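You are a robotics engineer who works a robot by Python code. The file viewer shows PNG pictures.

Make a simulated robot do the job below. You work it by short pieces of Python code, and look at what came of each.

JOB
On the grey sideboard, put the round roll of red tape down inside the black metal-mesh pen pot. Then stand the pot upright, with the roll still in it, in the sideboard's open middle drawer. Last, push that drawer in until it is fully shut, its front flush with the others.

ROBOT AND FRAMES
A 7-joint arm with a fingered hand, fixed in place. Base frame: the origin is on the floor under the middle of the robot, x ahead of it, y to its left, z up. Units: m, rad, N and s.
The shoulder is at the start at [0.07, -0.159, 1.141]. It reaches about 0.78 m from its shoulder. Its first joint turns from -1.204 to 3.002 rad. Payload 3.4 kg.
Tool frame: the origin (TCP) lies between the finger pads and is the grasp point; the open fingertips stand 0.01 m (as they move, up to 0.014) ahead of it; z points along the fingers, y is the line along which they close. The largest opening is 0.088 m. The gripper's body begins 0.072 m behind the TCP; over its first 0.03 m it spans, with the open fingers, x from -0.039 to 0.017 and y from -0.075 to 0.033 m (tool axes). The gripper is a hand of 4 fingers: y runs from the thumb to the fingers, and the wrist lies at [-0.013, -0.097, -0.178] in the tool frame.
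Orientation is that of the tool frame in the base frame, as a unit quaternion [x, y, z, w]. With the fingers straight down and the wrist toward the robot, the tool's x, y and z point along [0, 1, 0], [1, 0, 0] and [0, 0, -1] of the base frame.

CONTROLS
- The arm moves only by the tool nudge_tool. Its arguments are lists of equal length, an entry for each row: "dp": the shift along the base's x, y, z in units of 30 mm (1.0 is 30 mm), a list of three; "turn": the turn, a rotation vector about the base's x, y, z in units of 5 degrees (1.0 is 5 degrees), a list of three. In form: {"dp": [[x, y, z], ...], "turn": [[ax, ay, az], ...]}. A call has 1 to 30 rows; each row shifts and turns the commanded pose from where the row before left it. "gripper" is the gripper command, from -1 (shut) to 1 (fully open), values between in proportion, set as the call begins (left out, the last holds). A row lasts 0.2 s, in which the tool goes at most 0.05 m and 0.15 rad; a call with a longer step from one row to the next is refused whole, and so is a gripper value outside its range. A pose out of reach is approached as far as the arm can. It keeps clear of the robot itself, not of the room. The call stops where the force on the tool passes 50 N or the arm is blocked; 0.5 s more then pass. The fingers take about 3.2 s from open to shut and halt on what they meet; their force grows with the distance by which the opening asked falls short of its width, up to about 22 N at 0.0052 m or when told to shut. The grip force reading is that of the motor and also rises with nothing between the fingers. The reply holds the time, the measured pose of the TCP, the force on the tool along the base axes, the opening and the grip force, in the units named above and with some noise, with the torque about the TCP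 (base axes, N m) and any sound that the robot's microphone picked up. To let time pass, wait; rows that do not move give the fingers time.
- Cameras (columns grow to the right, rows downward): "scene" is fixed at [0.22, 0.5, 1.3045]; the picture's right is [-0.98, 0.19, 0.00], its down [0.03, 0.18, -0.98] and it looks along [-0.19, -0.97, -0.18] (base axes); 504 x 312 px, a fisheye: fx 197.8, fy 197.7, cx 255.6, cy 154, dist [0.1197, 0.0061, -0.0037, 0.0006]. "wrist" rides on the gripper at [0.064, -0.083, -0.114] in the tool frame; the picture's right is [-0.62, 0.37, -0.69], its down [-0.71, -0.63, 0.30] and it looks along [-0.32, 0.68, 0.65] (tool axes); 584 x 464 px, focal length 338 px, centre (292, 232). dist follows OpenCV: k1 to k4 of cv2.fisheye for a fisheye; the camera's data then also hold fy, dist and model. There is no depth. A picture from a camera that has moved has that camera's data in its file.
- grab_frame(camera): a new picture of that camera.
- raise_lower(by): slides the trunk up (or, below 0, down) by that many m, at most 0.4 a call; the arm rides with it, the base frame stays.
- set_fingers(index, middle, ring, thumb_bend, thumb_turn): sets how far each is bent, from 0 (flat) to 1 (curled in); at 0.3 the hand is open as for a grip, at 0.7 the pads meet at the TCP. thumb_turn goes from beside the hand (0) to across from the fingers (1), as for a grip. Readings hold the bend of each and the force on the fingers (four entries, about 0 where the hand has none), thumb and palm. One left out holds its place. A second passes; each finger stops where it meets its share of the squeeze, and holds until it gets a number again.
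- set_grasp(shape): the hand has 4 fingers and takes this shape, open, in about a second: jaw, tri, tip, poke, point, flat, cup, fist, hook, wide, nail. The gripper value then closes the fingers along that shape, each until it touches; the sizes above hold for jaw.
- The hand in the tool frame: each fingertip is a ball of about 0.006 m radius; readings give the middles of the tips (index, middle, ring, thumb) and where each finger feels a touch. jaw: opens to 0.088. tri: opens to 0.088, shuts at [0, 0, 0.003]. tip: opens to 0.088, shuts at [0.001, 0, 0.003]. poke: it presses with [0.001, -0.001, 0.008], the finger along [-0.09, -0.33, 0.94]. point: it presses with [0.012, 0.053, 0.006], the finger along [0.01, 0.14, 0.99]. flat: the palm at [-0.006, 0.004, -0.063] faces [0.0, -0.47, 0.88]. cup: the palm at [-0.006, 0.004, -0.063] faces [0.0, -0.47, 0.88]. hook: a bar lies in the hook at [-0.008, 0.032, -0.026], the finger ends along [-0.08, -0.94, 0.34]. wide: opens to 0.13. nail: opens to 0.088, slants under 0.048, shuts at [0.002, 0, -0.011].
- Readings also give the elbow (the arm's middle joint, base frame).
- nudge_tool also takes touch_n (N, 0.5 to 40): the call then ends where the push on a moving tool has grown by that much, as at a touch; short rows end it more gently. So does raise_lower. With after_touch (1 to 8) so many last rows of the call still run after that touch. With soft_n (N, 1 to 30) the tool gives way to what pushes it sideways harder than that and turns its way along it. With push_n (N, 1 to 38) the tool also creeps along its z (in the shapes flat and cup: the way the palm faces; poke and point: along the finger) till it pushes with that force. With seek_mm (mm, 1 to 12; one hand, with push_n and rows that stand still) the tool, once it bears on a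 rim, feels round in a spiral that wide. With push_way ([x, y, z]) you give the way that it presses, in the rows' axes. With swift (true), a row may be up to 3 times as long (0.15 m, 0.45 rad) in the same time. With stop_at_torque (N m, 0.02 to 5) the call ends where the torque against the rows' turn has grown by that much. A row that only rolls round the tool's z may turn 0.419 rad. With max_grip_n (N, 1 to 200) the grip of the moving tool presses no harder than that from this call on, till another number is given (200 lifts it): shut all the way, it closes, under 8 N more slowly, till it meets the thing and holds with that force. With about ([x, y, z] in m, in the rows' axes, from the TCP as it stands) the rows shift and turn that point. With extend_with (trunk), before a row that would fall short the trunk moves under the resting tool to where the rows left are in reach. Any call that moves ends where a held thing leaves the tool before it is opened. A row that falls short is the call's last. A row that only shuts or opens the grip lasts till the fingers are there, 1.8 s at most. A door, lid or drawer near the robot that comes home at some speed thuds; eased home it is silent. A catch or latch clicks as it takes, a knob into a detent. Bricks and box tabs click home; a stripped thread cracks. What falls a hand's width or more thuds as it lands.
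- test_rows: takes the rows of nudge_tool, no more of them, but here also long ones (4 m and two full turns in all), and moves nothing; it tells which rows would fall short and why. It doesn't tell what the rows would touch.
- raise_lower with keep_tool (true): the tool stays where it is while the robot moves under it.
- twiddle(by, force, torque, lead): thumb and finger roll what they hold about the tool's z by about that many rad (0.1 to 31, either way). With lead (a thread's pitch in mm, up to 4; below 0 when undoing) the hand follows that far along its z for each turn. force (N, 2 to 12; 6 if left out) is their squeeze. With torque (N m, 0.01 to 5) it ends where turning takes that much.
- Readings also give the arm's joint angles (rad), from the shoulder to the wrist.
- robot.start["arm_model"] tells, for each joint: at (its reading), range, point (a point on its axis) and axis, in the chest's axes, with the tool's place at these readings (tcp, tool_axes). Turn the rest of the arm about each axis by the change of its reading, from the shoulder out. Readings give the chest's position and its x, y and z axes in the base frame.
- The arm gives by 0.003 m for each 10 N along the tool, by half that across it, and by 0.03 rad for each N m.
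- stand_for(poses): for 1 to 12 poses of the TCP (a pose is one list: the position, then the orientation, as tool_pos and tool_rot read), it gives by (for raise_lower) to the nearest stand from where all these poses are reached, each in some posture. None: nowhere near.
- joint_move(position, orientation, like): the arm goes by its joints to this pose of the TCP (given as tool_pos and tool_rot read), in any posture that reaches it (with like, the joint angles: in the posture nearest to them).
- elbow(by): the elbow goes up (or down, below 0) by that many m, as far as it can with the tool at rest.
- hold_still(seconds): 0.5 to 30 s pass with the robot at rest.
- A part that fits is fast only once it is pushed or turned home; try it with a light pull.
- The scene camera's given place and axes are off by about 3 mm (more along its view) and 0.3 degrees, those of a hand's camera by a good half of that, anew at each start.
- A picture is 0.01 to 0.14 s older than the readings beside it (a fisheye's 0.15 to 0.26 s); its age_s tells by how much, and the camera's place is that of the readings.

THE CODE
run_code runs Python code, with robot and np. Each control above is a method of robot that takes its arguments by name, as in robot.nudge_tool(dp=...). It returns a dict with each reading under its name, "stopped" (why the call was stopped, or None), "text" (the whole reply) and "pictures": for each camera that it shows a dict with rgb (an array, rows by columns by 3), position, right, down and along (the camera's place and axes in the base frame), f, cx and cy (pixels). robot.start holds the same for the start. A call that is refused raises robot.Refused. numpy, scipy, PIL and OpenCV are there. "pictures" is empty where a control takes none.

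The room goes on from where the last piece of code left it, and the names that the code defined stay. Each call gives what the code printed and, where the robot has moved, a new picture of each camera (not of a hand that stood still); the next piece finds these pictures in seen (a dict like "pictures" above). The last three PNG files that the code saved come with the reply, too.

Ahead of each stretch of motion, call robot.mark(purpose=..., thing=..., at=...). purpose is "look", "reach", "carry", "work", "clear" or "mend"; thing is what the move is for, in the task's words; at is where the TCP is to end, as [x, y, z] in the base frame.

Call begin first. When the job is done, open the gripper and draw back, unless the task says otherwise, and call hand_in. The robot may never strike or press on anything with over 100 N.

Request:
begin()

```text
The code runs in /workdir/runs/start0.
time: 0.0
tool_pos: [0.4423, -0.0792, 1.1166]
tool_rot: [0.707, 0.707, 0.001, -0.001]
force: [0.5, -0.1, 0.4]
wrist_torque: [-0.03, -0.02, 0.0]
finger_gap: 0.0876
grasp_force: 0.0
shape: jaw
bend: [0.3, 0.3, 0.3, 0.3, 0.97]
finger forces: [0.0, 0.0, 0.1, 0.0, 0.1, 0.0]
fingertips: [[0.0061, 0.0489, 0.0026], [-0.0096, 0.05, 0.0032], [-0.0231, 0.0503, -0.0006], [-0.0011, -0.0499, 0.0012]]
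joint angles: [2.892, 0.583, 0.658, 2.15, -1.295, -0.894, 1.21]
elbow: [0.1536, -0.2979, 1.3706]
trunk travel left (down, up): [-0.764, 0.076]
chest position: [0.0006, -0.0008, 1.141]
chest axes: [[1.0, 0.0004, -0.0002], [-0.0004, 1.0, 0.001], [0.0002, -0.001, 1.0]]
at 0 s; pictures: scene, wrist
```

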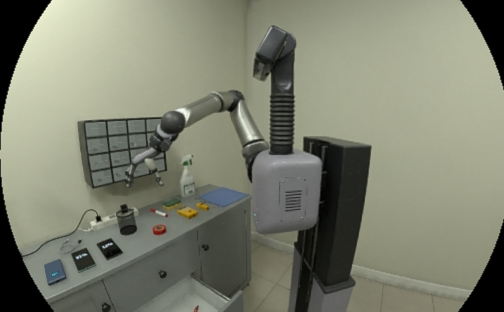

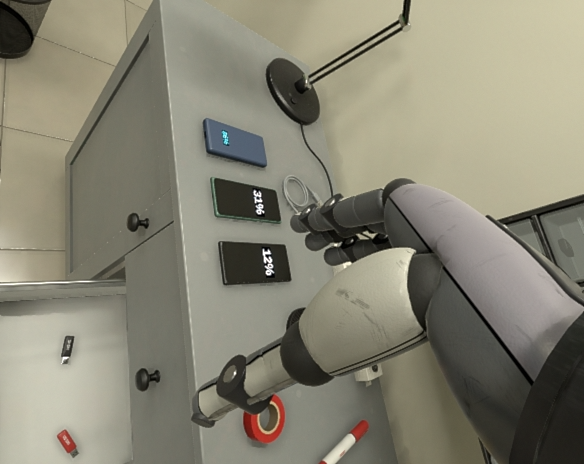

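```python
import cv2, json
from PIL import Image
from scipy.spatial.transform import Rotation as R
S=robot.start
for k,v in S.items():
    if k not in('pictures','text'): print(k,v)
for c,p in S['pictures'].items():
    print(c,{k:v for k,v in p.items() if k!='rgb'})
def save(p,name,box=None,s=3):
    im=Image.fromarray(p['rgb'] if isinstance(p,dict) else p)
    if box: im=im.crop(box)
    im=im.resize((int(im.width*s),int(im.height*s)),Image.LANCZOS); im.save(name)
save(S['pictures']['scene'],'a.png',(0,130,270,312),5)
save(S['pictures']['wrist'],'b.png',None,2)
```

```text
stopped None
time 0.0
tool_pos [0.4423, -0.0792, 1.1166]
tool_rot [0.707, 0.707, 0.001, -0.001]
force [0.5, -0.1, 0.4]
wrist_torque [-0.03, -0.02, 0.0]
finger_gap 0.0876
grasp_force 0.0
shape jaw
bend [0.3, 0.3, 0.3, 0.3, 0.97]
finger forces [0.0, 0.0, 0.1, 0.0, 0.1, 0.0]
fingertips [[0.0061, 0.0489, 0.0026], [-0.0096, 0.05, 0.0032], [-0.0231, 0.0503, -0.0006], [-0.0011, -0.0499, 0.0012]]
joint angles [2.892, 0.583, 0.658, 2.15, -1.295, -0.894, 1.21]
elbow [0.1536, -0.2979, 1.3706]
trunk travel left (down, up) [-0.764, 0.076]
chest position [0.0006, -0.0008, 1.141]
chest axes [[1.0, 0.0004, -0.0002], [-0.0004, 1.0, 0.001], [0.0002, -0.001, 1.0]]
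arm_model {'at': [2.89201, 0.58329, 0.65869, 2.15077, -1.29538, -0.89413, 1.21021], 'range': [[-1.15192, 2.96706], [-0.40143, 2.56563], [-2.56563, 2.56563], [0.03491, 2.51327], [-2.86234, 2.86234], [-2.00713, 2.00713], [-3.00197, 3.00197]], 'point': [[0.0697, -0.091, 0.0004], [0.0697, -0.1576, 0.0005], [0.087, -0.2037, 0.0684], [0.1516, -0.2968, 0.2306], [0.2257, -0.2338, 0.2208], [0.3445, -0.0889, 0.1544], [0.3777, -0.089, 0.1106]], 'axis': [[0.0, -1.0, 0.001], [0.9691, -0.0003, -0.2467], [0.2059, -0.5499, 0.8094], [-0.4858, 0.6606, 0.5724], [0.5978, 0.7288, -0.3339], [0.7458, -0.3528, 0.5651], [0.6036, -0.0011, -0.7973]], 'slides': [False, False, False, False, False, False, False], 'tcp': [0.4418, -0.0766, -0.0232], 'tool_axes': [[0.0006, 1.0, -0.0009], [1.0, -0.0006, 0.0022], [0.0022, -0.0009, -1.0]]}
scene {'position': array([0.22  , 0.5   , 1.3045]), 'right': array([-0.9815,  0.1912,  0.    ]), 'down': array([ 0.0344,  0.1764, -0.9837]), 'along': array([-0.1881, -0.9656, -0.1797]), 'f': 197.8, 'cx': 255.6, 'cy': 154.0, 'fy': 197.7, 'dist': array([ 0.1197,  0.0061, -0.0037,  0.0006]), 'model': 'fisheye', 'age_s': 0.233}
wrist {'position': array([ 0.358 , -0.0141,  1.2315]), 'right': array([ 0.3674, -0.6211,  0.6922]), 'down': array([-0.629 , -0.7143, -0.3071]), 'along': array([ 0.6851, -0.3226, -0.6531]), 'f': 338.4, 'cx': 292.0, 'cy': 232.0, 'age_s': 0.018}
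at 0 s; pictures: a.png, b.png
```

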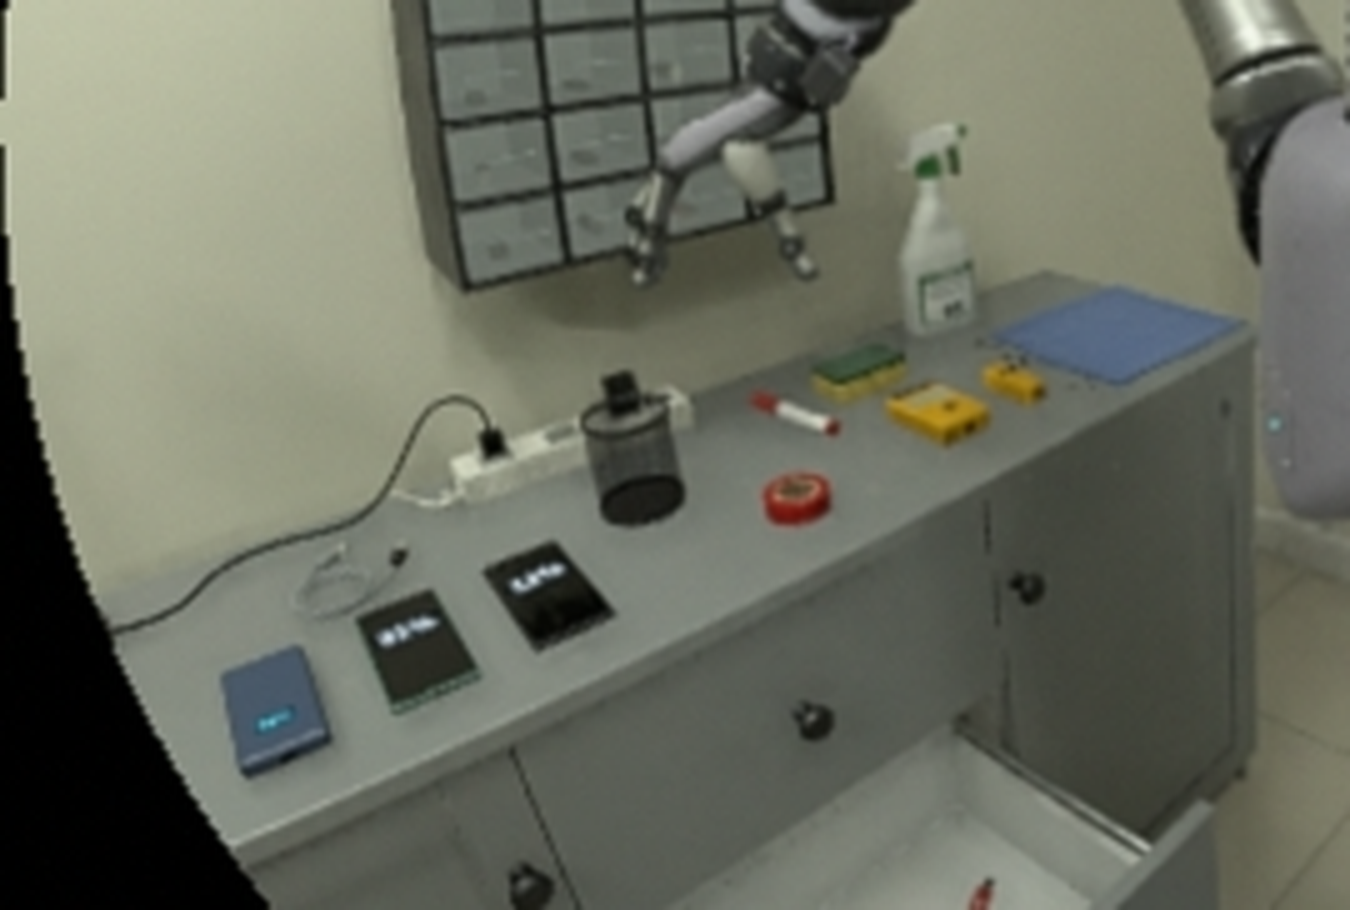

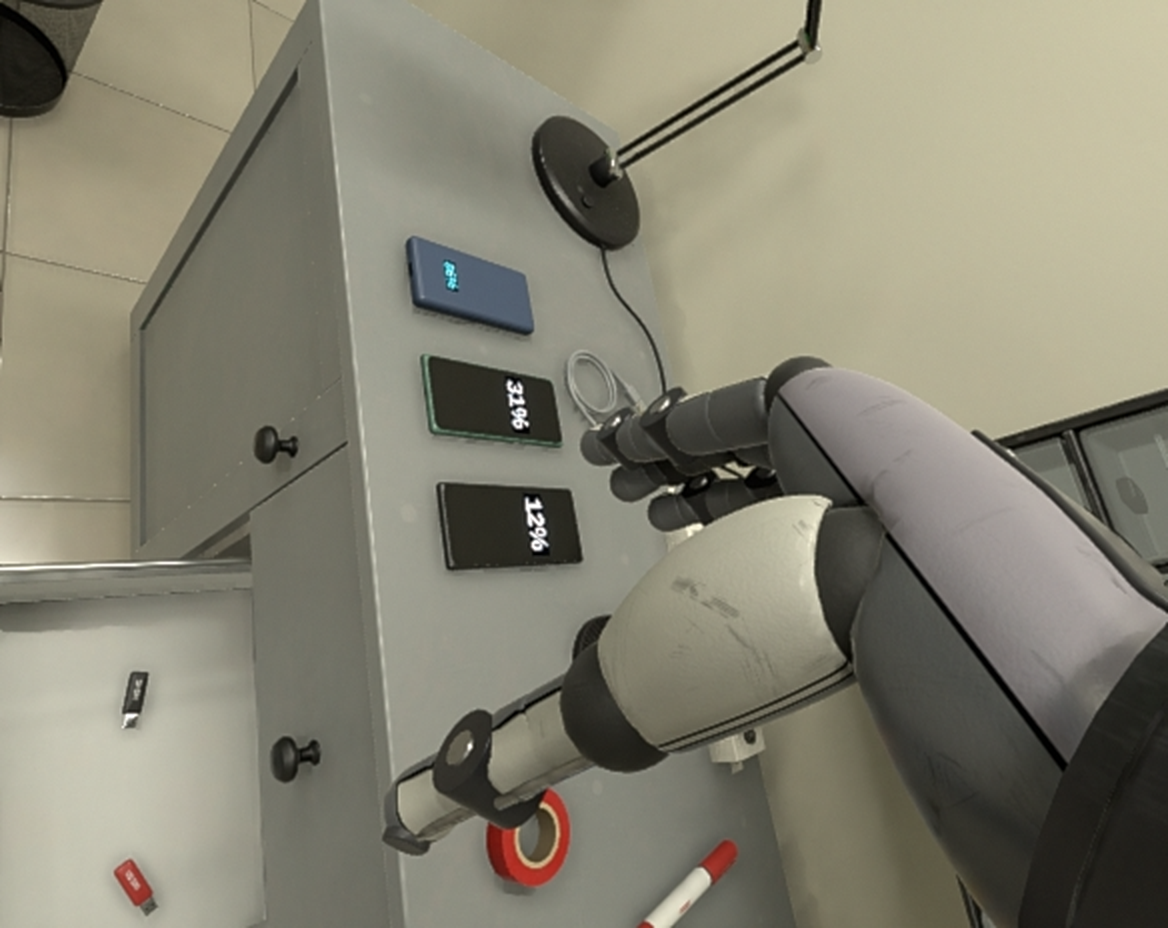

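```python
np.set_printoptions(precision=4,suppress=True)
def ray(p,u,v):
    if p.get('model')=='fisheye':
        K=np.array([[p['f'],0,p['cx']],[0,p['fy'],p['cy']],[0,0,1]])
        x,y=(u-p['cx'])/p['f'],(v-p['cy'])/p['fy']
        rd=np.hypot(x,y); th=rd; k=p['dist']
        for _ in range(30):
            fv=th*(1+k[0]*th**2+k[1]*th**4+k[2]*th**6+k[3]*th**8)-rd
            df=1+3*k[0]*th**2+5*k[1]*th**4+7*k[2]*th**6+9*k[3]*th**8
            th-=fv/df
        d=np.array([np.sin(th)*x/rd,np.sin(th)*y/rd,np.cos(th)])
    else:
        d=np.array([(u-p['cx'])/p['f'],(v-p['cy'])/p['f'],1])
    w=d[0]*np.array(p['right'])+d[1]*np.array(p['down'])+d[2]*np.array(p['along'])
    return np.array(p['position']),w/np.linalg.norm(w)
def proj(p,X):
    X=np.atleast_2d(X)-np.array(p['position'])
    x,y,z=X@np.array(p['right']),X@np.array(p['down']),X@np.array(p['along'])
    if p.get('model')=='fisheye':
        r=np.hypot(x,y); th=np.arctan2(r,z);k=p['dist']
        rd=th*(1+k[0]*th**2+k[1]*th**4+k[2]*th**6+k[3]*th**8)
        return np.c_[p['cx']+p['f']*rd*x/r,p['cy']+p['fy']*rd*y/r]
    return np.c_[p['cx']+p['f']*x/z,p['cy']+p['f']*y/z]
def tri(*rays):
    A=np.zeros((3,3));b=np.zeros(3)
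    for o,d in rays:
        M=np.eye(3)-np.outer(d,d);A+=M;b+=M@o
    X=np.linalg.solve(A,b)
    return X,[round(float(np.linalg.norm(np.cross(X-o,d))),4) for o,d in rays]
def onp(p,u,v,val,ax=2):
    o,d=ray(p,u,v);return o+d*(val-o[ax])/d[ax]
sc0=S['pictures']['scene'];w0=S['pictures']['wrist']
def avg(cam,n=8):
    fs=[robot.grab_frame(camera=cam)['pictures'][cam] for _ in range(n)]
    p=dict(fs[-1]); p['rgb']=np.clip(np.mean([f['rgb'].astype(float) for f in fs],0),0,255).astype(np.uint8)
    for k in('position','right','down','along'): p[k]=np.mean([f[k] for f in fs],0)
    return p
sA=lambda u,v:((u+.5)/5-.5,130+(v+.5)/5-.5)
wB=lambda u,v:((u+.5)/2-.5,(v+.5)/2-.5)
pairs={'tape top':((797,488),(536,836)),'knob top':((815,722),(286,760)),'knob left':((530,888),(266,445)),
'ph12 FL':((540,648),(441,484)),'ph12 FR':((615,610),(447,568)),'ph12 BR':((553,541),(582,561)),'ph12 BL':((484,566),(571,489)),
'ph31 FL':((396,707),(425,355)),'ph31 BR':((432,590),(562,444)),'redusb':((982,896),(135,887)),'marker cap':((757,400),(728,850))}
for k,(a,b) in pairs.items():
    print(k,*tri(ray(sc0,*sA(*a)),ray(w0,*wB(*b))))
sc1=avg('scene',10)
print(robot.grab_frame(camera='scene').get('time'))
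save(sc1,'a.png',(100,190,180,250),14)
save(sc1,'b.png',(90,220,330,312),6)
```

```text
tape top [ 0.5054 -0.3244  0.8277] [0.002, 0.002]
knob top [ 0.4887 -0.201   0.664 ] [0.0017, 0.0017]
knob left [ 0.672  -0.0195  0.6608] [0.0018, 0.0018]
ph12 FL [ 0.6689 -0.126   0.8035] [0.0007, 0.0007]
ph12 FR [ 0.6192 -0.1678  0.8087] [0.0022, 0.0022]
ph12 BR [ 0.7248 -0.2728  0.8038] [0.0027, 0.0027]
ph12 BL [ 0.7673 -0.2235  0.8095] [0.0012, 0.0012]
ph31 FL [ 0.7468 -0.0478  0.806 ] [0.0001, 0.0001]
ph31 BR [ 0.8036 -0.1943  0.8033] [0.0009, 0.0009]
redusb [ 0.3885 -0.2515  0.3634] [0.0018, 0.0018]
marker cap [ 0.6087 -0.5402  0.8156] [0.0033, 0.0033]
None
at 0 s; pictures: a.png, b.png
```

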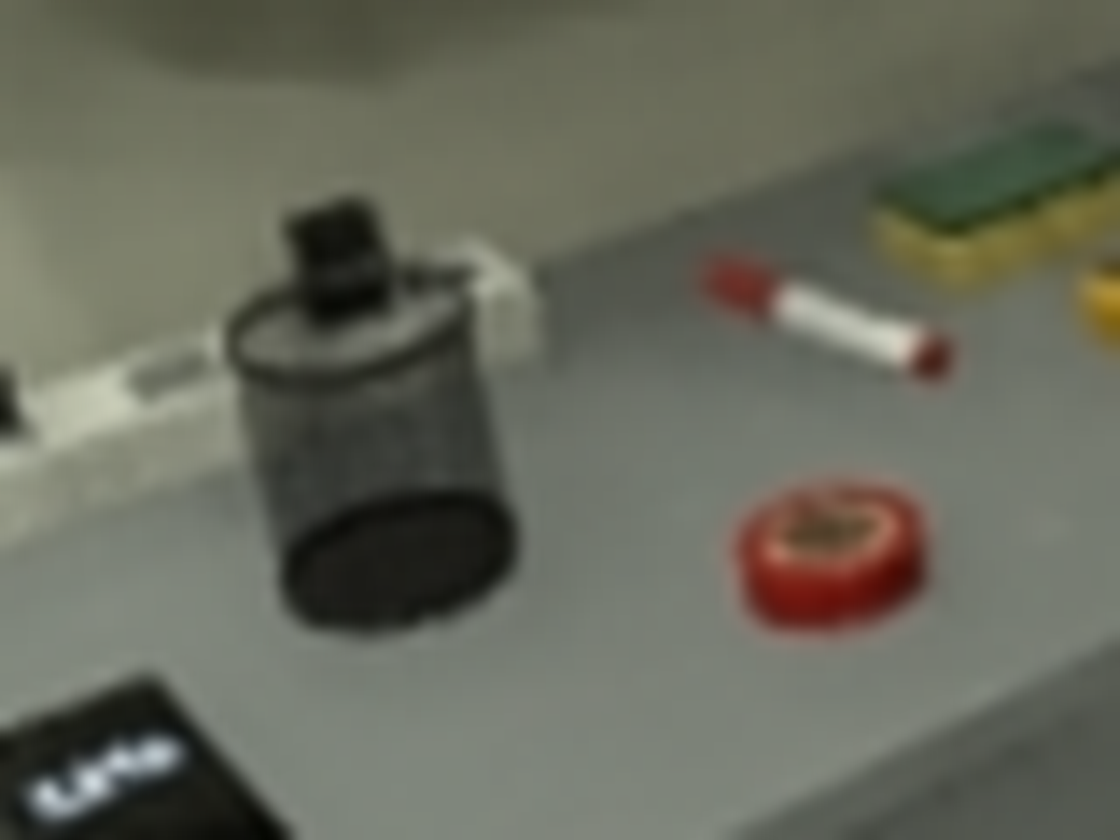

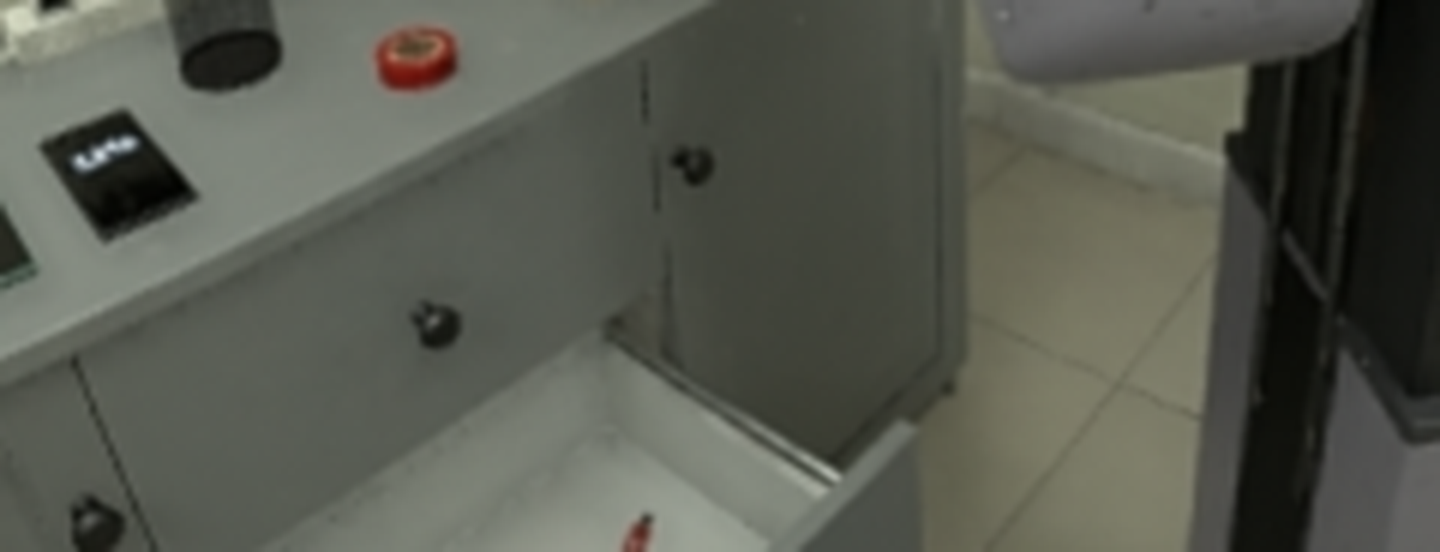

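```python
w1=avg('wrist',8)
zt=0.798
e=[onp(w0,*wB(*q),zt) for q in[(321,20),(341,200),(362,480),(385,720),(406,920)]]
e2=[onp(sc0,*sA(*q),zt) for q in[(235,850),(600,685),(900,525),(1255,332)]]
print(np.array(e),np.array(e2))
for E in(e,e2):
    E=np.array(E);d=E[0]-E[-1];print(np.degrees(np.arctan2(d[1],d[0])))
sC=lambda u,v:(100+(u+.5)/14-.5,190+(v+.5)/14-.5)
print('pot bottom',[onp(sc0,*sC(*q),zt+.002) for q in[(398,561),(280,590),(518,535),(390,632),(410,494)]])
print('tape top sc',[onp(sc0,*sC(*q),zt+.019) for q in[(831,528),(738,550),(925,515)]])
print('tape top w',[onp(w0,*wB(*q),zt+.019) for q in[(536,836),(524,886),(570,826),(499,850)]])
save(w1,'a.png',(220,370,320,464),10)
save(w1,'b.png',(0,220,200,464),4)
save(w1,'c.png',(260,280,400,400),8)
```

```text
[[ 0.9324  0.2194  0.798 ]
 [ 0.8007  0.0857  0.798 ]
 [ 0.6265 -0.0799  0.798 ]
 [ 0.5092 -0.1964  0.798 ]
 [ 0.4266 -0.2801  0.798 ]] [[ 0.7911  0.0894  0.798 ]
 [ 0.6053 -0.0921  0.798 ]
 [ 0.4122 -0.3034  0.798 ]
 [ 0.0182 -0.7089  0.798 ]]
44.640585368751026
45.927161895567906
pot bottom [array([ 0.6748, -0.3538,  0.8   ]), array([ 0.7101, -0.3346,  0.8   ]), array([ 0.6372, -0.3709,  0.8   ]), array([ 0.6593, -0.3085,  0.8   ]), array([ 0.6892, -0.4004,  0.8   ])]
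tape top sc [array([ 0.5144, -0.3426,  0.817 ]), array([ 0.5427, -0.3297,  0.817 ]), array([ 0.4838, -0.3494,  0.817 ])]
tape top w [array([ 0.5071, -0.3329,  0.817 ]), array([ 0.4772, -0.3397,  0.817 ]), array([ 0.528 , -0.3583,  0.817 ]), array([ 0.485 , -0.3089,  0.817 ])]
at 0 s; pictures: a.png, b.png, c.png
```

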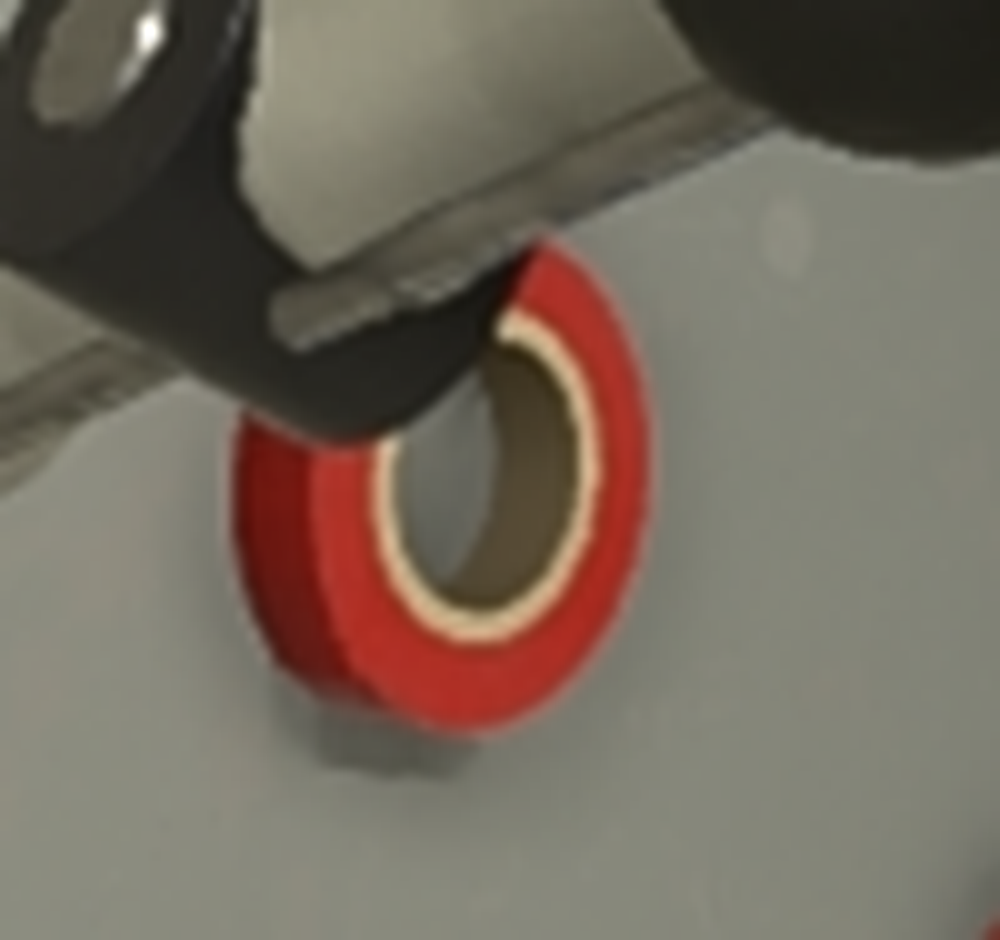

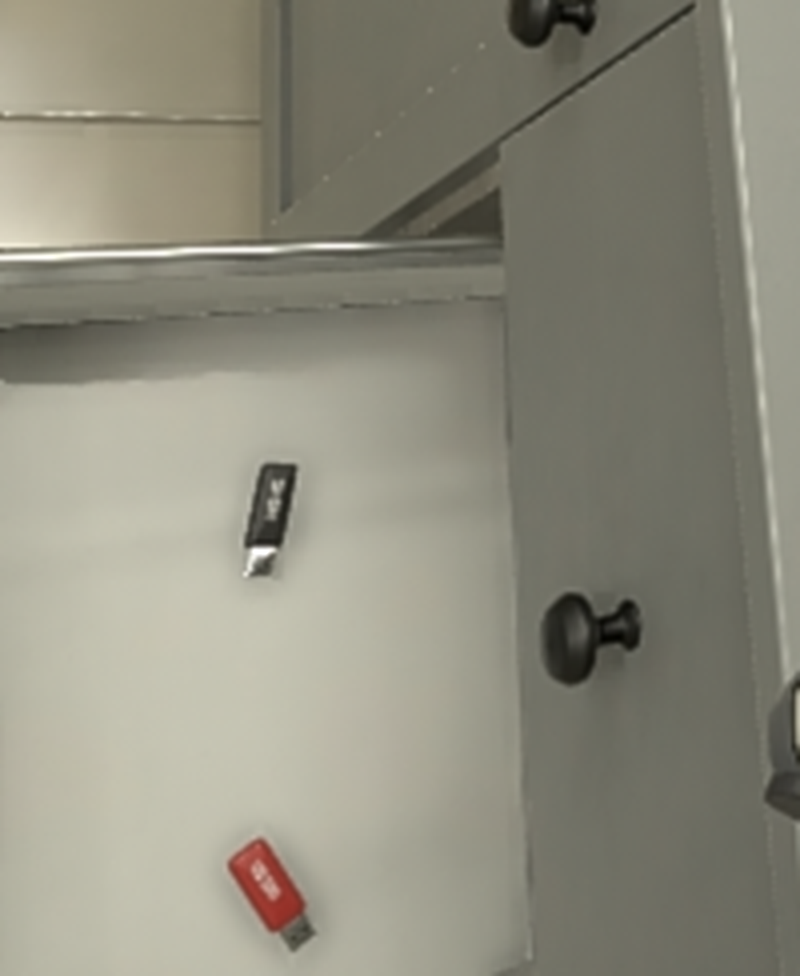

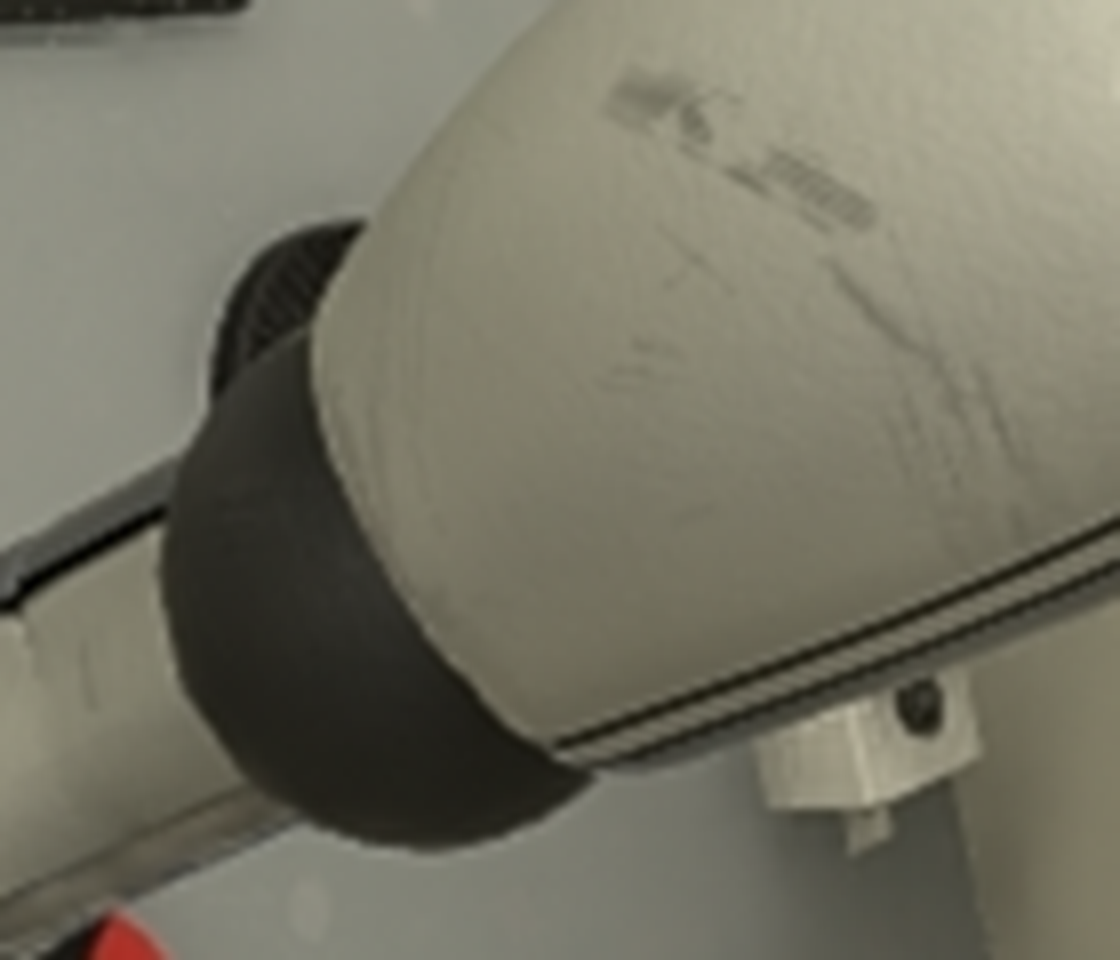

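```python
from scipy.optimize import least_squares
def circ(P):
    P=np.array(P)[:,:2];A=np.c_[2*P,np.ones(len(P))];s=np.linalg.lstsq(A,(P**2).sum(1),rcond=None)[0]
    r=np.sqrt(s[2]+s[0]**2+s[1]**2);return s[:2],round(r,4),round(float(np.std(np.linalg.norm(P-s[:2],axis=1))),5)
def cr(x0,y0,s): return lambda u,v:(x0+(u+.5)/s-.5,y0+(v+.5)/s-.5)
f=cr(220,370,10)
top=[(545,238),(610,305),(648,410),(648,520),(605,645),(540,715),(470,735),(390,708),(330,610),(310,490)]
bot=[(240,420),(230,500),(245,600),(285,675)]
for z in(.815,.82,.825,.83):
    print(z,circ([onp(w1,*f(*q),z) for q in top]), circ([onp(sc1,*sC(*q),z) for q in [(740,548),(775,505),(840,483),(900,488),(925,515),(895,553),(830,574),(770,572)]]))
c,r,_=circ([onp(w1,*f(*q),.82) for q in top])
for z in(.795,.8,.805): print(z,[round(np.linalg.norm(onp(w1,*f(*q),z)[:2]-c),4) for q in bot])
pb=[(280,590),(310,622),(375,633),(450,615),(505,575),(518,535),(495,497),(430,493),(360,512),(300,550)]
pt=[(230,345),(260,374),(320,381),(390,366),(445,335),(472,295),(440,273),(270,300)]
for z in(.798,.803,.808):print('potbot',z,circ([onp(sc1,*sC(*q),z) for q in pb]))
for z in(.89,.895,.9,.905,.91):print('pottop',z,circ([onp(sc1,*sC(*q),z) for q in pt]))
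g=cr(260,280,8)
print([onp(w1,*g(*q),.8) for q in[(210,395),(216,330),(245,270),(300,230)]])
# drawer
U=np.array([np.cos(np.radians(45)),np.sin(np.radians(45)),0]);N=np.array([U[1],-U[0],0]);Z=np.array([0,0,1.])
un=lambda X:np.array([X@U,X@N,X[2]])
def onN(p,u,v,n):
    o,d=ray(p,u,v);return o+d*(n-o@N)/(d@N)
print('edge',[un(x) for x in e])
print('knob',un(np.array([0.4887,-0.201,0.664])))
h=cr(0,220,4);k=cr(90,220,6)
for n in(.505,.512):
    print(n,'w',[un(onN(w1,*h(*q),n)) for q in[(500,140),(530,950),(695,5),(630,625)]])
    print(n,'s',[un(onN(sc1,*k(*q),n)) for q in[(660,290),(270,545),(75,360),(643,60),(605,335)]])
for z in(.5,.52,.54): print(z,[un(onp(sc1,*k(*q),z)) for q in[(915,425),(900,420),(790,550)]])
print('usb',un(np.array([0.3885,-0.2515,0.3634])),un(onp(w1,*h(270,520),.36)))
```

```text
0.815 (array([ 0.5092, -0.3352]), np.float64(0.0315), 0.00024) (array([ 0.5147, -0.346 ]), np.float64(0.0306), 0.00045)
0.82 (array([ 0.5073, -0.3313]), np.float64(0.0311), 0.00023) (array([ 0.5117, -0.3374]), np.float64(0.0303), 0.00044)
0.825 (array([ 0.5055, -0.3274]), np.float64(0.0307), 0.00023) (array([ 0.5087, -0.3287]), np.float64(0.03), 0.00044)
0.83 (array([ 0.5037, -0.3236]), np.float64(0.0303), 0.00023) (array([ 0.5057, -0.3201]), np.float64(0.0297), 0.00044)
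0.795 [np.float64(0.0259), np.float64(0.0261), np.float64(0.0272), np.float64(0.029)]
0.8 [np.float64(0.0296), np.float64(0.0298), np.float64(0.0301), np.float64(0.0306)]
0.805 [np.float64(0.0332), np.float64(0.0334), np.float64(0.0331), np.float64(0.0326)]
potbot 0.798 (array([ 0.6745, -0.3579]), np.float64(0.0445), 0.0027)
potbot 0.803 (array([ 0.6701, -0.3495]), np.float64(0.044), 0.00267)
potbot 0.808 (array([ 0.6656, -0.341 ]), np.float64(0.0436), 0.00265)
pottop 0.89 (array([ 0.6739, -0.355 ]), np.float64(0.0411), 0.00126)
pottop 0.895 (array([ 0.6685, -0.3447]), np.float64(0.0406), 0.00124)
pottop 0.9 (array([ 0.663 , -0.3344]), np.float64(0.0401), 0.00123)
pottop 0.905 (array([ 0.6575, -0.324 ]), np.float64(0.0396), 0.00121)
pottop 0.91 (array([ 0.652 , -0.3137]), np.float64(0.0391), 0.0012)
[array([ 0.6432, -0.3094,  0.8   ]), array([ 0.6558, -0.3038,  0.8   ]), array([ 0.6722, -0.304 ,  0.8   ]), array([ 0.6906, -0.3129,  0.8   ])]
edge [array([0.8144, 0.5041, 0.798 ]), array([0.6268, 0.5056, 0.798 ]), array([0.3865, 0.4995, 0.798 ]), array([0.2212, 0.4989, 0.798 ]), array([0.1036, 0.4997, 0.798 ])]
knob [0.2034 0.4877 0.664 ]
0.505 w [array([0.4268, 0.505 , 0.5688]), array([0.0767, 0.505 , 0.5533]), array([0.4253, 0.505 , 0.7713]), array([0.2032, 0.505 , 0.6739])]
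0.505 s [array([-0.0084,  0.505 ,  0.5468]), array([0.3642, 0.505 , 0.5509]), array([0.4345, 0.505 , 0.7711]), array([-0.0216,  0.505 ,  0.7783]), array([0.0552, 0.505 , 0.5402])]
0.512 w [array([0.4321, 0.512 , 0.5497]), array([0.0718, 0.512 , 0.5337]), array([0.4305, 0.512 , 0.758 ]), array([0.202 , 0.512 , 0.6577])]
0.512 s [array([-0.0136,  0.512 ,  0.5393]), array([0.3627, 0.512 , 0.5434]), array([0.4337, 0.512 , 0.7658]), array([-0.0269,  0.512 ,  0.773 ]), array([0.0506, 0.512 , 0.5326])]
0.5 [array([-0.056 ,  0.2618,  0.5   ]), array([-0.0532,  0.275 ,  0.5   ]), array([0.0944, 0.2614, 0.5   ])]
0.52 [array([-0.0419,  0.2504,  0.52  ]), array([-0.0392,  0.2632,  0.52  ]), array([0.1048, 0.25  , 0.52  ])]
0.54 [array([-0.0279,  0.2389,  0.54  ]), array([-0.0252,  0.2514,  0.54  ]), array([0.1151, 0.2386, 0.54  ])]
usb [0.0969 0.4525 0.3634] [0.2756 0.4553 0.36  ]
at 0 s; pictures: none, as the robot has not moved
```

```python
def rect(p,O,A,B,ra,rb,res=0.0002,grid=0.01,name=None):
    a=np.arange(ra[0],ra[1],res);b=np.arange(rb[1],rb[0],-res)
    aa,bb=np.meshgrid(a,b);X=np.array(O)+aa.reshape(-1,1)*np.array(A)+bb.reshape(-1,1)*np.array(B)
    uv=proj(p,X).astype(np.float32)
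    if p.get('model')!='fisheye': uv[(X-p['position'])@p['along']<0.01]=-10
    im=cv2.remap(p['rgb'],uv[:,0].reshape(aa.shape),uv[:,1].reshape(aa.shape),cv2.INTER_CUBIC)
    if grid:
        ov=im.copy()
        for g in np.arange(np.ceil(ra[0]/grid)*grid,ra[1],grid):
            x=int(round((g-ra[0])/res));cv2.line(ov,(x,0),(x,im.shape[0]),(0,255,255),1);cv2.putText(im,'%d'%round(g*1000),(x+1,12),0,.4,(255,255,0),1);cv2.putText(ov,'%d'%round(g*1000),(x+1,12),0,.4,(255,255,0),1)
        for g in np.arange(np.ceil(rb[0]/grid)*grid,rb[1],grid):
            y=int(round((rb[1]-g)/res));cv2.line(ov,(0,y),(im.shape[1],y),(0,255,255),1);cv2.putText(im,'%d'%round(g*1000),(1,y-2),0,.4,(255,255,0),1);cv2.putText(ov,'%d'%round(g*1000),(1,y-2),0,.4,(255,255,0),1)
        im=cv2.addWeighted(im,.75,ov,.25,0)
    if name: Image.fromarray(im).save(name)
    return im
P0=np.array(S['tool_pos']);R0=R.from_quat(S['tool_rot']).as_matrix()
rect(sc1,P0+R0[:,0]*0.004,R0[:,1],-R0[:,2],(-.16,.08),(-.02,.22),0.00022,name='a.png')
rect(sc1,[0,0,.803],[1,0,0],[0,1,0],(.3,.95),(-.7,-.05),0.0006,.05,name='b.png');
```

```text
at 0 s; pictures: a.png, b.png
```

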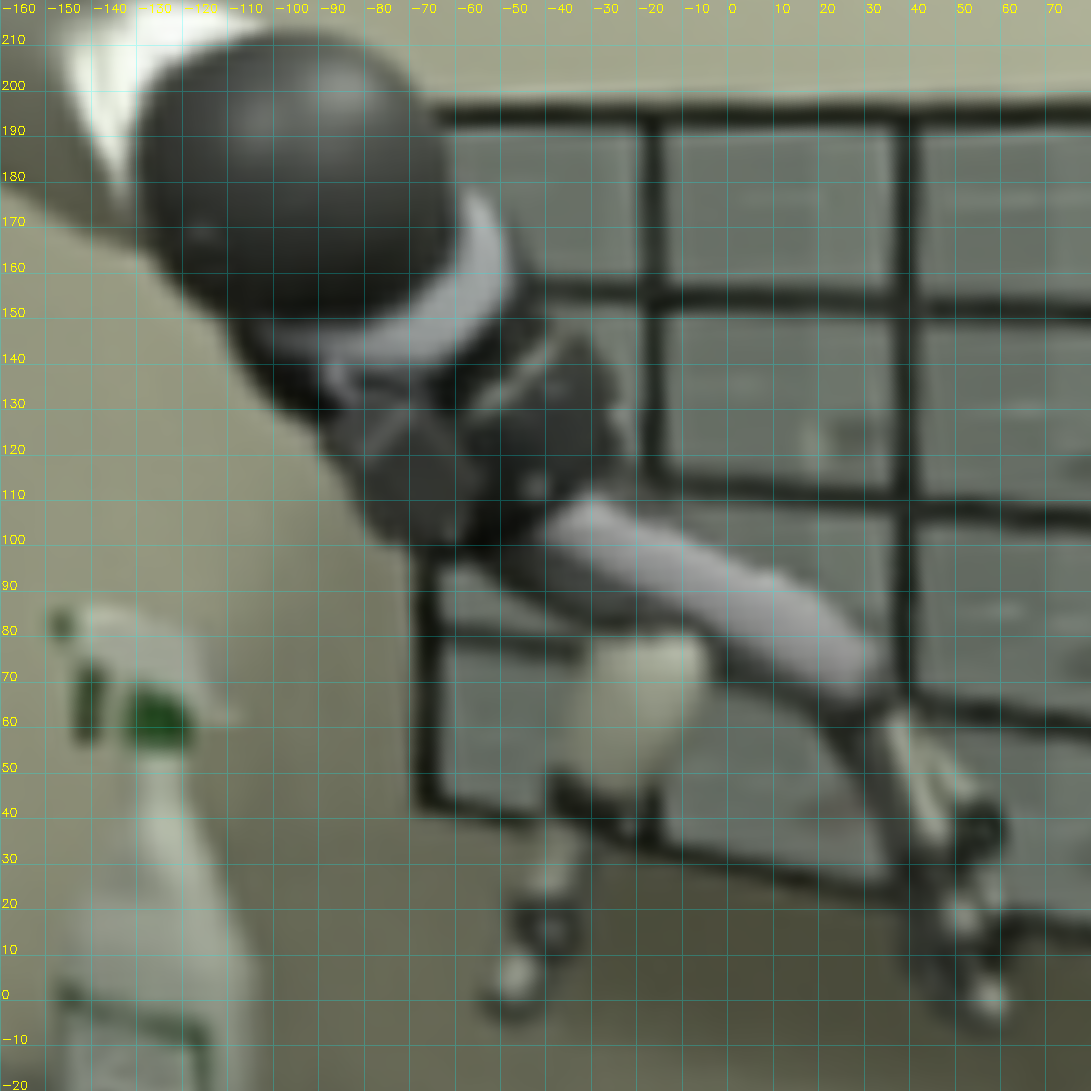

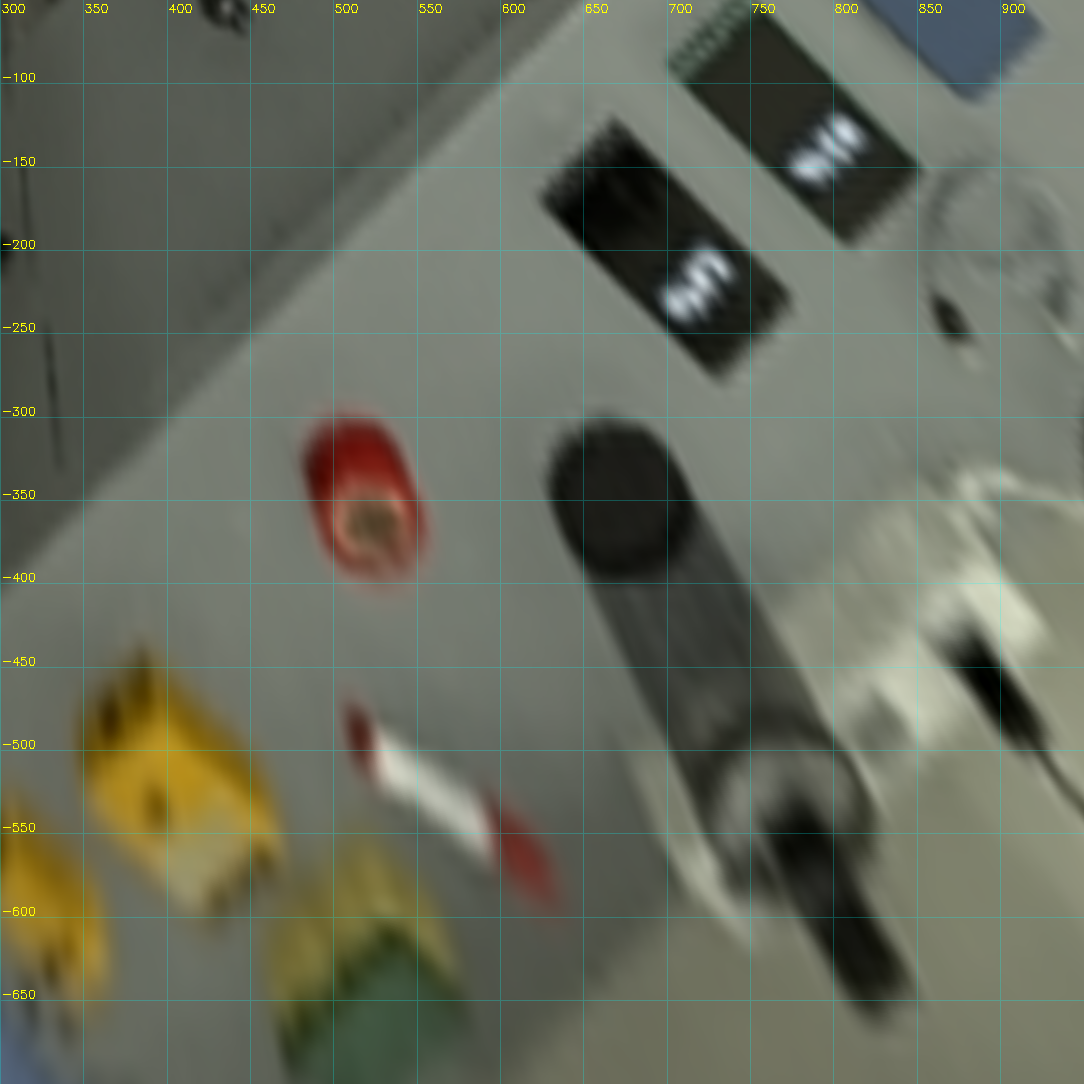

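```python
Rd=np.array([[0,1,0],[1,0,0],[0,0,-1.]]).T
def ori(yaw=0,tilt=0,roll=0):
    # yaw about base z; tilt>0: hand body leans toward tool +y; roll>0: body leans toward tool +x
    return (R.from_euler('z',yaw,degrees=True)*R.from_euler('y',tilt,degrees=True)*R.from_euler('x',-roll,degrees=True)).as_matrix()@Rd
def pose(p,M): return [float(x) for x in p]+[float(x) for x in R.from_matrix(M).as_quat()]
# rack
for n in(.78,.8,.82,.85):
    print(n,[un(onN(sc1,*sA(*q),n)) for q in[(465,292),(835,202)]],[un(onN(w1,*wB(*q),n)) for q in[(1000,442),(1168,396)]])
print('rack back',un(onN(sc1,*sA(430,260),.92)))
print('chest',[onp(sc1,*q,0.1,1) for q in[(256,233),(318,228),(253,160)]])
print('floor seen',[un(onp(w1,*q,.353)) for q in[(0,305),(0,380),(0,463),(126,295),(130,463)]])
pot=np.array([.667,-.345,.895])
for yaw in(0,-17,-30):
  for tilt in(14,):
    M=ori(yaw,tilt,5);yv=np.array([np.cos(np.radians(yaw)),np.sin(np.radians(yaw)),0])
    ps=[pose(pot-.017*yv+[0,0,dz],M) for dz in(.04,-.06)]+[pose([.483,-.328,.816],ori(yaw))]
    print(yaw,tilt,robot.stand_for(poses=ps)['text'])
W=lambda u,n,z:u*U+n*N+z*Z
for yaw in(0,-17,-45):
    print(yaw,robot.stand_for(poses=[pose(W(.15,.36,.43),ori(yaw))])['text'])
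```

```text
0.78 [array([0.333 , 0.78  , 1.0268]), array([-0.0575,  0.78  ,  1.0284])] [array([0.3238, 0.78  , 1.1327]), array([0.3213, 0.78  , 1.2215])]
0.8 [array([0.3294, 0.8   , 1.0211]), array([-0.0691,  0.8   ,  1.0228])] [array([0.3269, 0.8   , 1.1288]), array([0.3243, 0.8   , 1.2211])]
0.82 [array([0.3257, 0.82  , 1.0154]), array([-0.0807,  0.82  ,  1.0171])] [array([0.33 , 0.82 , 1.125]), array([0.3273, 0.82  , 1.2208])]
0.85 [array([0.3203, 0.85  , 1.0069]), array([-0.098 ,  0.85  ,  1.0087])] [array([0.3347, 0.85  , 1.1193]), array([0.3319, 0.85  , 1.2202])]
rack back [0.3355 0.92   1.027 ]
chest [array([0.1411, 0.1   , 1.0415]), array([-0.0207,  0.1   ,  1.0316]), array([0.1476, 0.1   , 1.2174])]
floor seen [array([0.3808, 0.3448, 0.353 ]), array([0.2404, 0.3493, 0.353 ]), array([0.1004, 0.3537, 0.353 ]), array([0.3833, 0.5819, 0.353 ]), array([0.0179, 0.5715, 0.353 ])]
0 14 by: None
-17 14 by: None
-30 14 by: None
0 by: -0.2
-17 by: -0.2
-45 by: -0.2
at 0 s; pictures: scene, wrist
```

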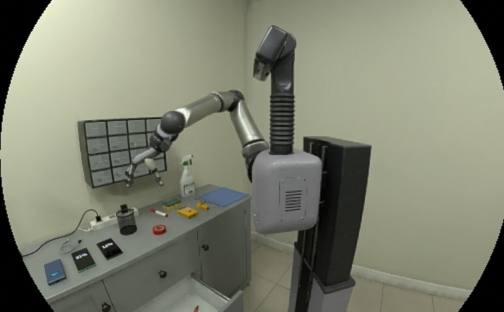

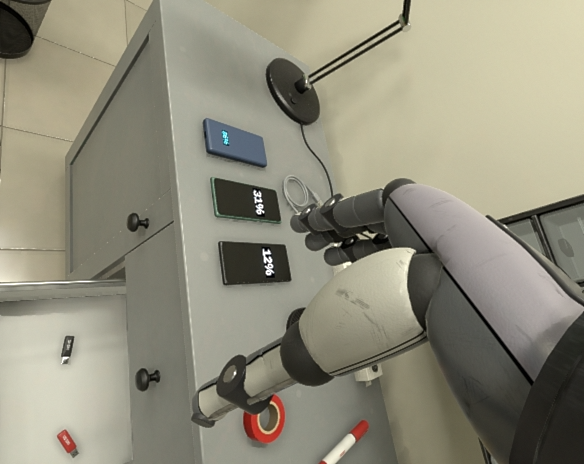

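```python
for yaw in(0,-17):
  yv=np.array([np.cos(np.radians(yaw)),np.sin(np.radians(yaw)),0])
  for tilt in(-20,0,4,7,10,12):
    M=ori(yaw,tilt,5)
    ps=[pose(pot-.017*yv+[0,0,dz],M) for dz in(.04,-.06)]+[pose([.483,-.328,.816],ori(yaw))]
    wr=pot-.017*yv+M@[-.013,-.097,-.178]
    print(yaw,tilt,robot.stand_for(poses=ps)['text'],wr,np.linalg.norm(wr[:2]-[.07,-.159]))
  print('far rim',robot.stand_for(poses=[pose(pot+.04*yv+[0,0,dz],ori(yaw)) for dz in(-.02,.04)])['text'])
print(ori(0,0,5)@[0,0,-1],ori(0,5,0)@[0,0,-1])
```

```text
0 -20 by: -0.1 [ 0.4978 -0.3424  1.0295] 0.46548276558685514
0 0 by: -0.1 [ 0.553  -0.3424  1.0735] 0.5166604908902765
0 4 by: 0.0 [ 0.5657 -0.3424  1.0798] 0.5285379935071194
0 7 by: -0.1 [ 0.5755 -0.3424  1.0839] 0.5377269733992187
0 10 by: None [ 0.5855 -0.3424  1.0876] 0.5471291371575001
0 12 by: None [ 0.5922 -0.3424  1.0897] 0.5535030411410117
far rim by: None
-17 -20 by: -0.1 [ 0.506  -0.2931  1.0295] 0.4561100937777628
-17 0 by: -0.1 [ 0.5587 -0.3092  1.0735] 0.5112956465707356
-17 4 by: 0.0 [ 0.5709 -0.3129  1.0798] 0.5239803589126402
-17 7 by: -0.1 [ 0.5802 -0.3158  1.0839] 0.5337669225173146
-17 10 by: None [ 0.5898 -0.3187  1.0876] 0.5437577642742439
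-17 12 by: None [ 0.5962 -0.3207  1.0897] 0.5505183110311404
far rim by: None
[0.     0.0872 0.9962] [0.0872 0.     0.9962]
at 0 s; pictures: scene, wrist
```

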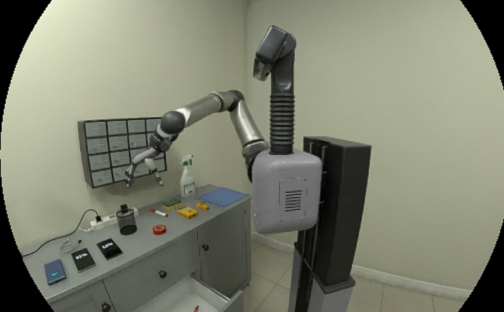

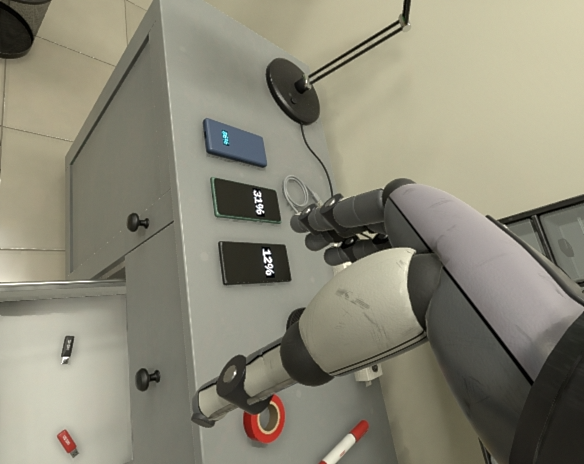

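```python
last=S
def show(r):
    global last
    last=r
    for k in('stopped','time','tool_pos','force','wrist_torque','finger_gap','grasp_force','bend','finger forces','fingertips','joint angles','chest position'):
        if k in r: print(k,r[k],end='; ')
    print()
    for k in r:
        if k not in S and k not in('pictures','text'): print('  +',k,r[k])
    return r
def cur(): return np.array(last['tool_pos']),R.from_quat(last['tool_rot']).as_matrix()
def plan(p1,M1=None,via=(),n=None,vmax=.04,wmax=.11,start=None):
    p0,M0=start or cur()
    if M1 is None: M1=M0
    C=np.array([p0,*via,p1],float);m=len(C)-1
    from math import comb
    t=np.linspace(0,1,400);B=sum(comb(m,i)*((1-t)**(m-i)*t**i)[:,None]*C[i] for i in range(m+1))
    L=np.r_[0,np.cumsum(np.linalg.norm(np.diff(B,axis=0),axis=1))]+t*1e-9
    rv=R.from_matrix(M1@M0.T).as_rotvec()
    if n is None: n=int(min(30,max(2,np.ceil(max(L[-1]/vmax,np.linalg.norm(rv)/wmax))+2)))
    v=np.minimum(1,np.minimum(np.arange(1,n+1),np.arange(n,0,-1))/3);s=np.r_[0,np.cumsum(v)]/v.sum()
    P=np.c_[[np.interp(s*L[-1],L,B[:,i]) for i in range(3)]].T
    return dict(dp=(np.diff(P,axis=0)/.03).tolist(),turn=(np.diff(s)[:,None]*rv/np.radians(5)).tolist())
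G=lambda gap:2*gap/.088-1
YAW=-17;yv=np.array([np.cos(np.radians(YAW)),np.sin(np.radians(YAW)),0]);xv=np.array([-yv[1],yv[0],0])
tape=np.array([.506,-.328,.823])
tgt=tape-.02*yv;tgt[2]=.975
rows=plan(tgt,ori(YAW))
t=robot.test_rows(**rows);print(t['text'])
robot.mark(purpose='reach',thing='roll of red tape',at=[.484,-.321,.816])
show(robot.set_grasp(shape='tip'))
show(robot.nudge_tool(**plan(tgt,ori(YAW)),gripper=G(.030)))
w2=avg('wrist',5)
show(robot.raise_lower(by=-.1))
w3=avg('wrist',6);sc3=avg('scene',8)
p,M=cur()
rect(sc3,p+M[:,0]*0.002,M[:,1],-M[:,2],(-.08,.06),(-.02,.12),0.00016,name='a.png')
save(w3,'b.png',None,2);save(w2,'c.png',None,2)
```

```text
every row is in reach
fingertips at the last pose, as now bent (base frame): [[0.535, -0.33, 0.974], [0.532, -0.344, 0.973], [0.528, -0.357, 0.976], [0.439, -0.306, 0.975]]
stopped None; time 0.9; tool_pos [0.4418, -0.0794, 1.1169]; force [0.3, -0.4, -0.4]; wrist_torque [-0.01, 0.0, -0.01]; finger_gap 0.0878; grasp_force 0.1; bend [0.31, 0.9, 0.93, 0.33, 0.97]; finger forces [0.0, 0.1, 0.1, 0.0, 0.1, 0.0]; fingertips [[0.0005, 0.0489, 0.0019], [-0.007, -0.003, -0.0344], [-0.0213, -0.0056, -0.0441], [-0.0011, -0.0499, 0.0012]]; joint angles [2.894, 0.585, 0.658, 2.152, -1.295, -0.894, 1.21]; chest position [0.0005, -0.0008, 1.141]; 
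stopped None; time 4.3; tool_pos [0.4871, -0.3206, 0.9749]; force [-0.5, 1.0, 0.3]; wrist_torque [-0.03, -0.01, -0.01]; finger_gap 0.0315; grasp_force 0.0; bend [0.57, 0.93, 0.95, 0.55, 1.0]; finger forces [0.1, 0.1, 0.1, 0.1, 0.1, 0.0]; fingertips [[-0.0001, 0.0201, 0.0029], [-0.0065, -0.0032, -0.0394], [-0.0208, -0.0067, -0.0459], [0.0002, -0.0219, 0.0022]]; joint angles [2.67, 1.339, 0.405, 2.028, -1.974, -1.021, 1.044]; chest position [-0.0009, -0.0023, 1.141]; 
  + joints allow a turn about the tool's z of [3.316, -3.316]
stopped None; time 6.2; tool_pos [0.4862, -0.3199, 0.8762]; force [0.2, 0.3, 0.8]; wrist_torque [-0.01, 0.01, -0.02]; finger_gap 0.0315; grasp_force 0.0; bend [0.57, 0.93, 0.95, 0.55, 1.0]; finger forces [0.0, 0.1, 0.0, 0.0, 0.0, 0.1]; fingertips [[-0.0001, 0.0201, 0.0029], [-0.0065, -0.0032, -0.0394], [-0.0208, -0.0067, -0.0459], [0.0002, -0.0219, 0.0022]]; joint angles [2.66, 1.346, 0.419, 2.03, -1.979, -1.026, 1.042]; chest position [0.0005, -0.0018, 1.0416];
at 6 s; pictures: scene, wrist, a.png, b.png, c.png
```

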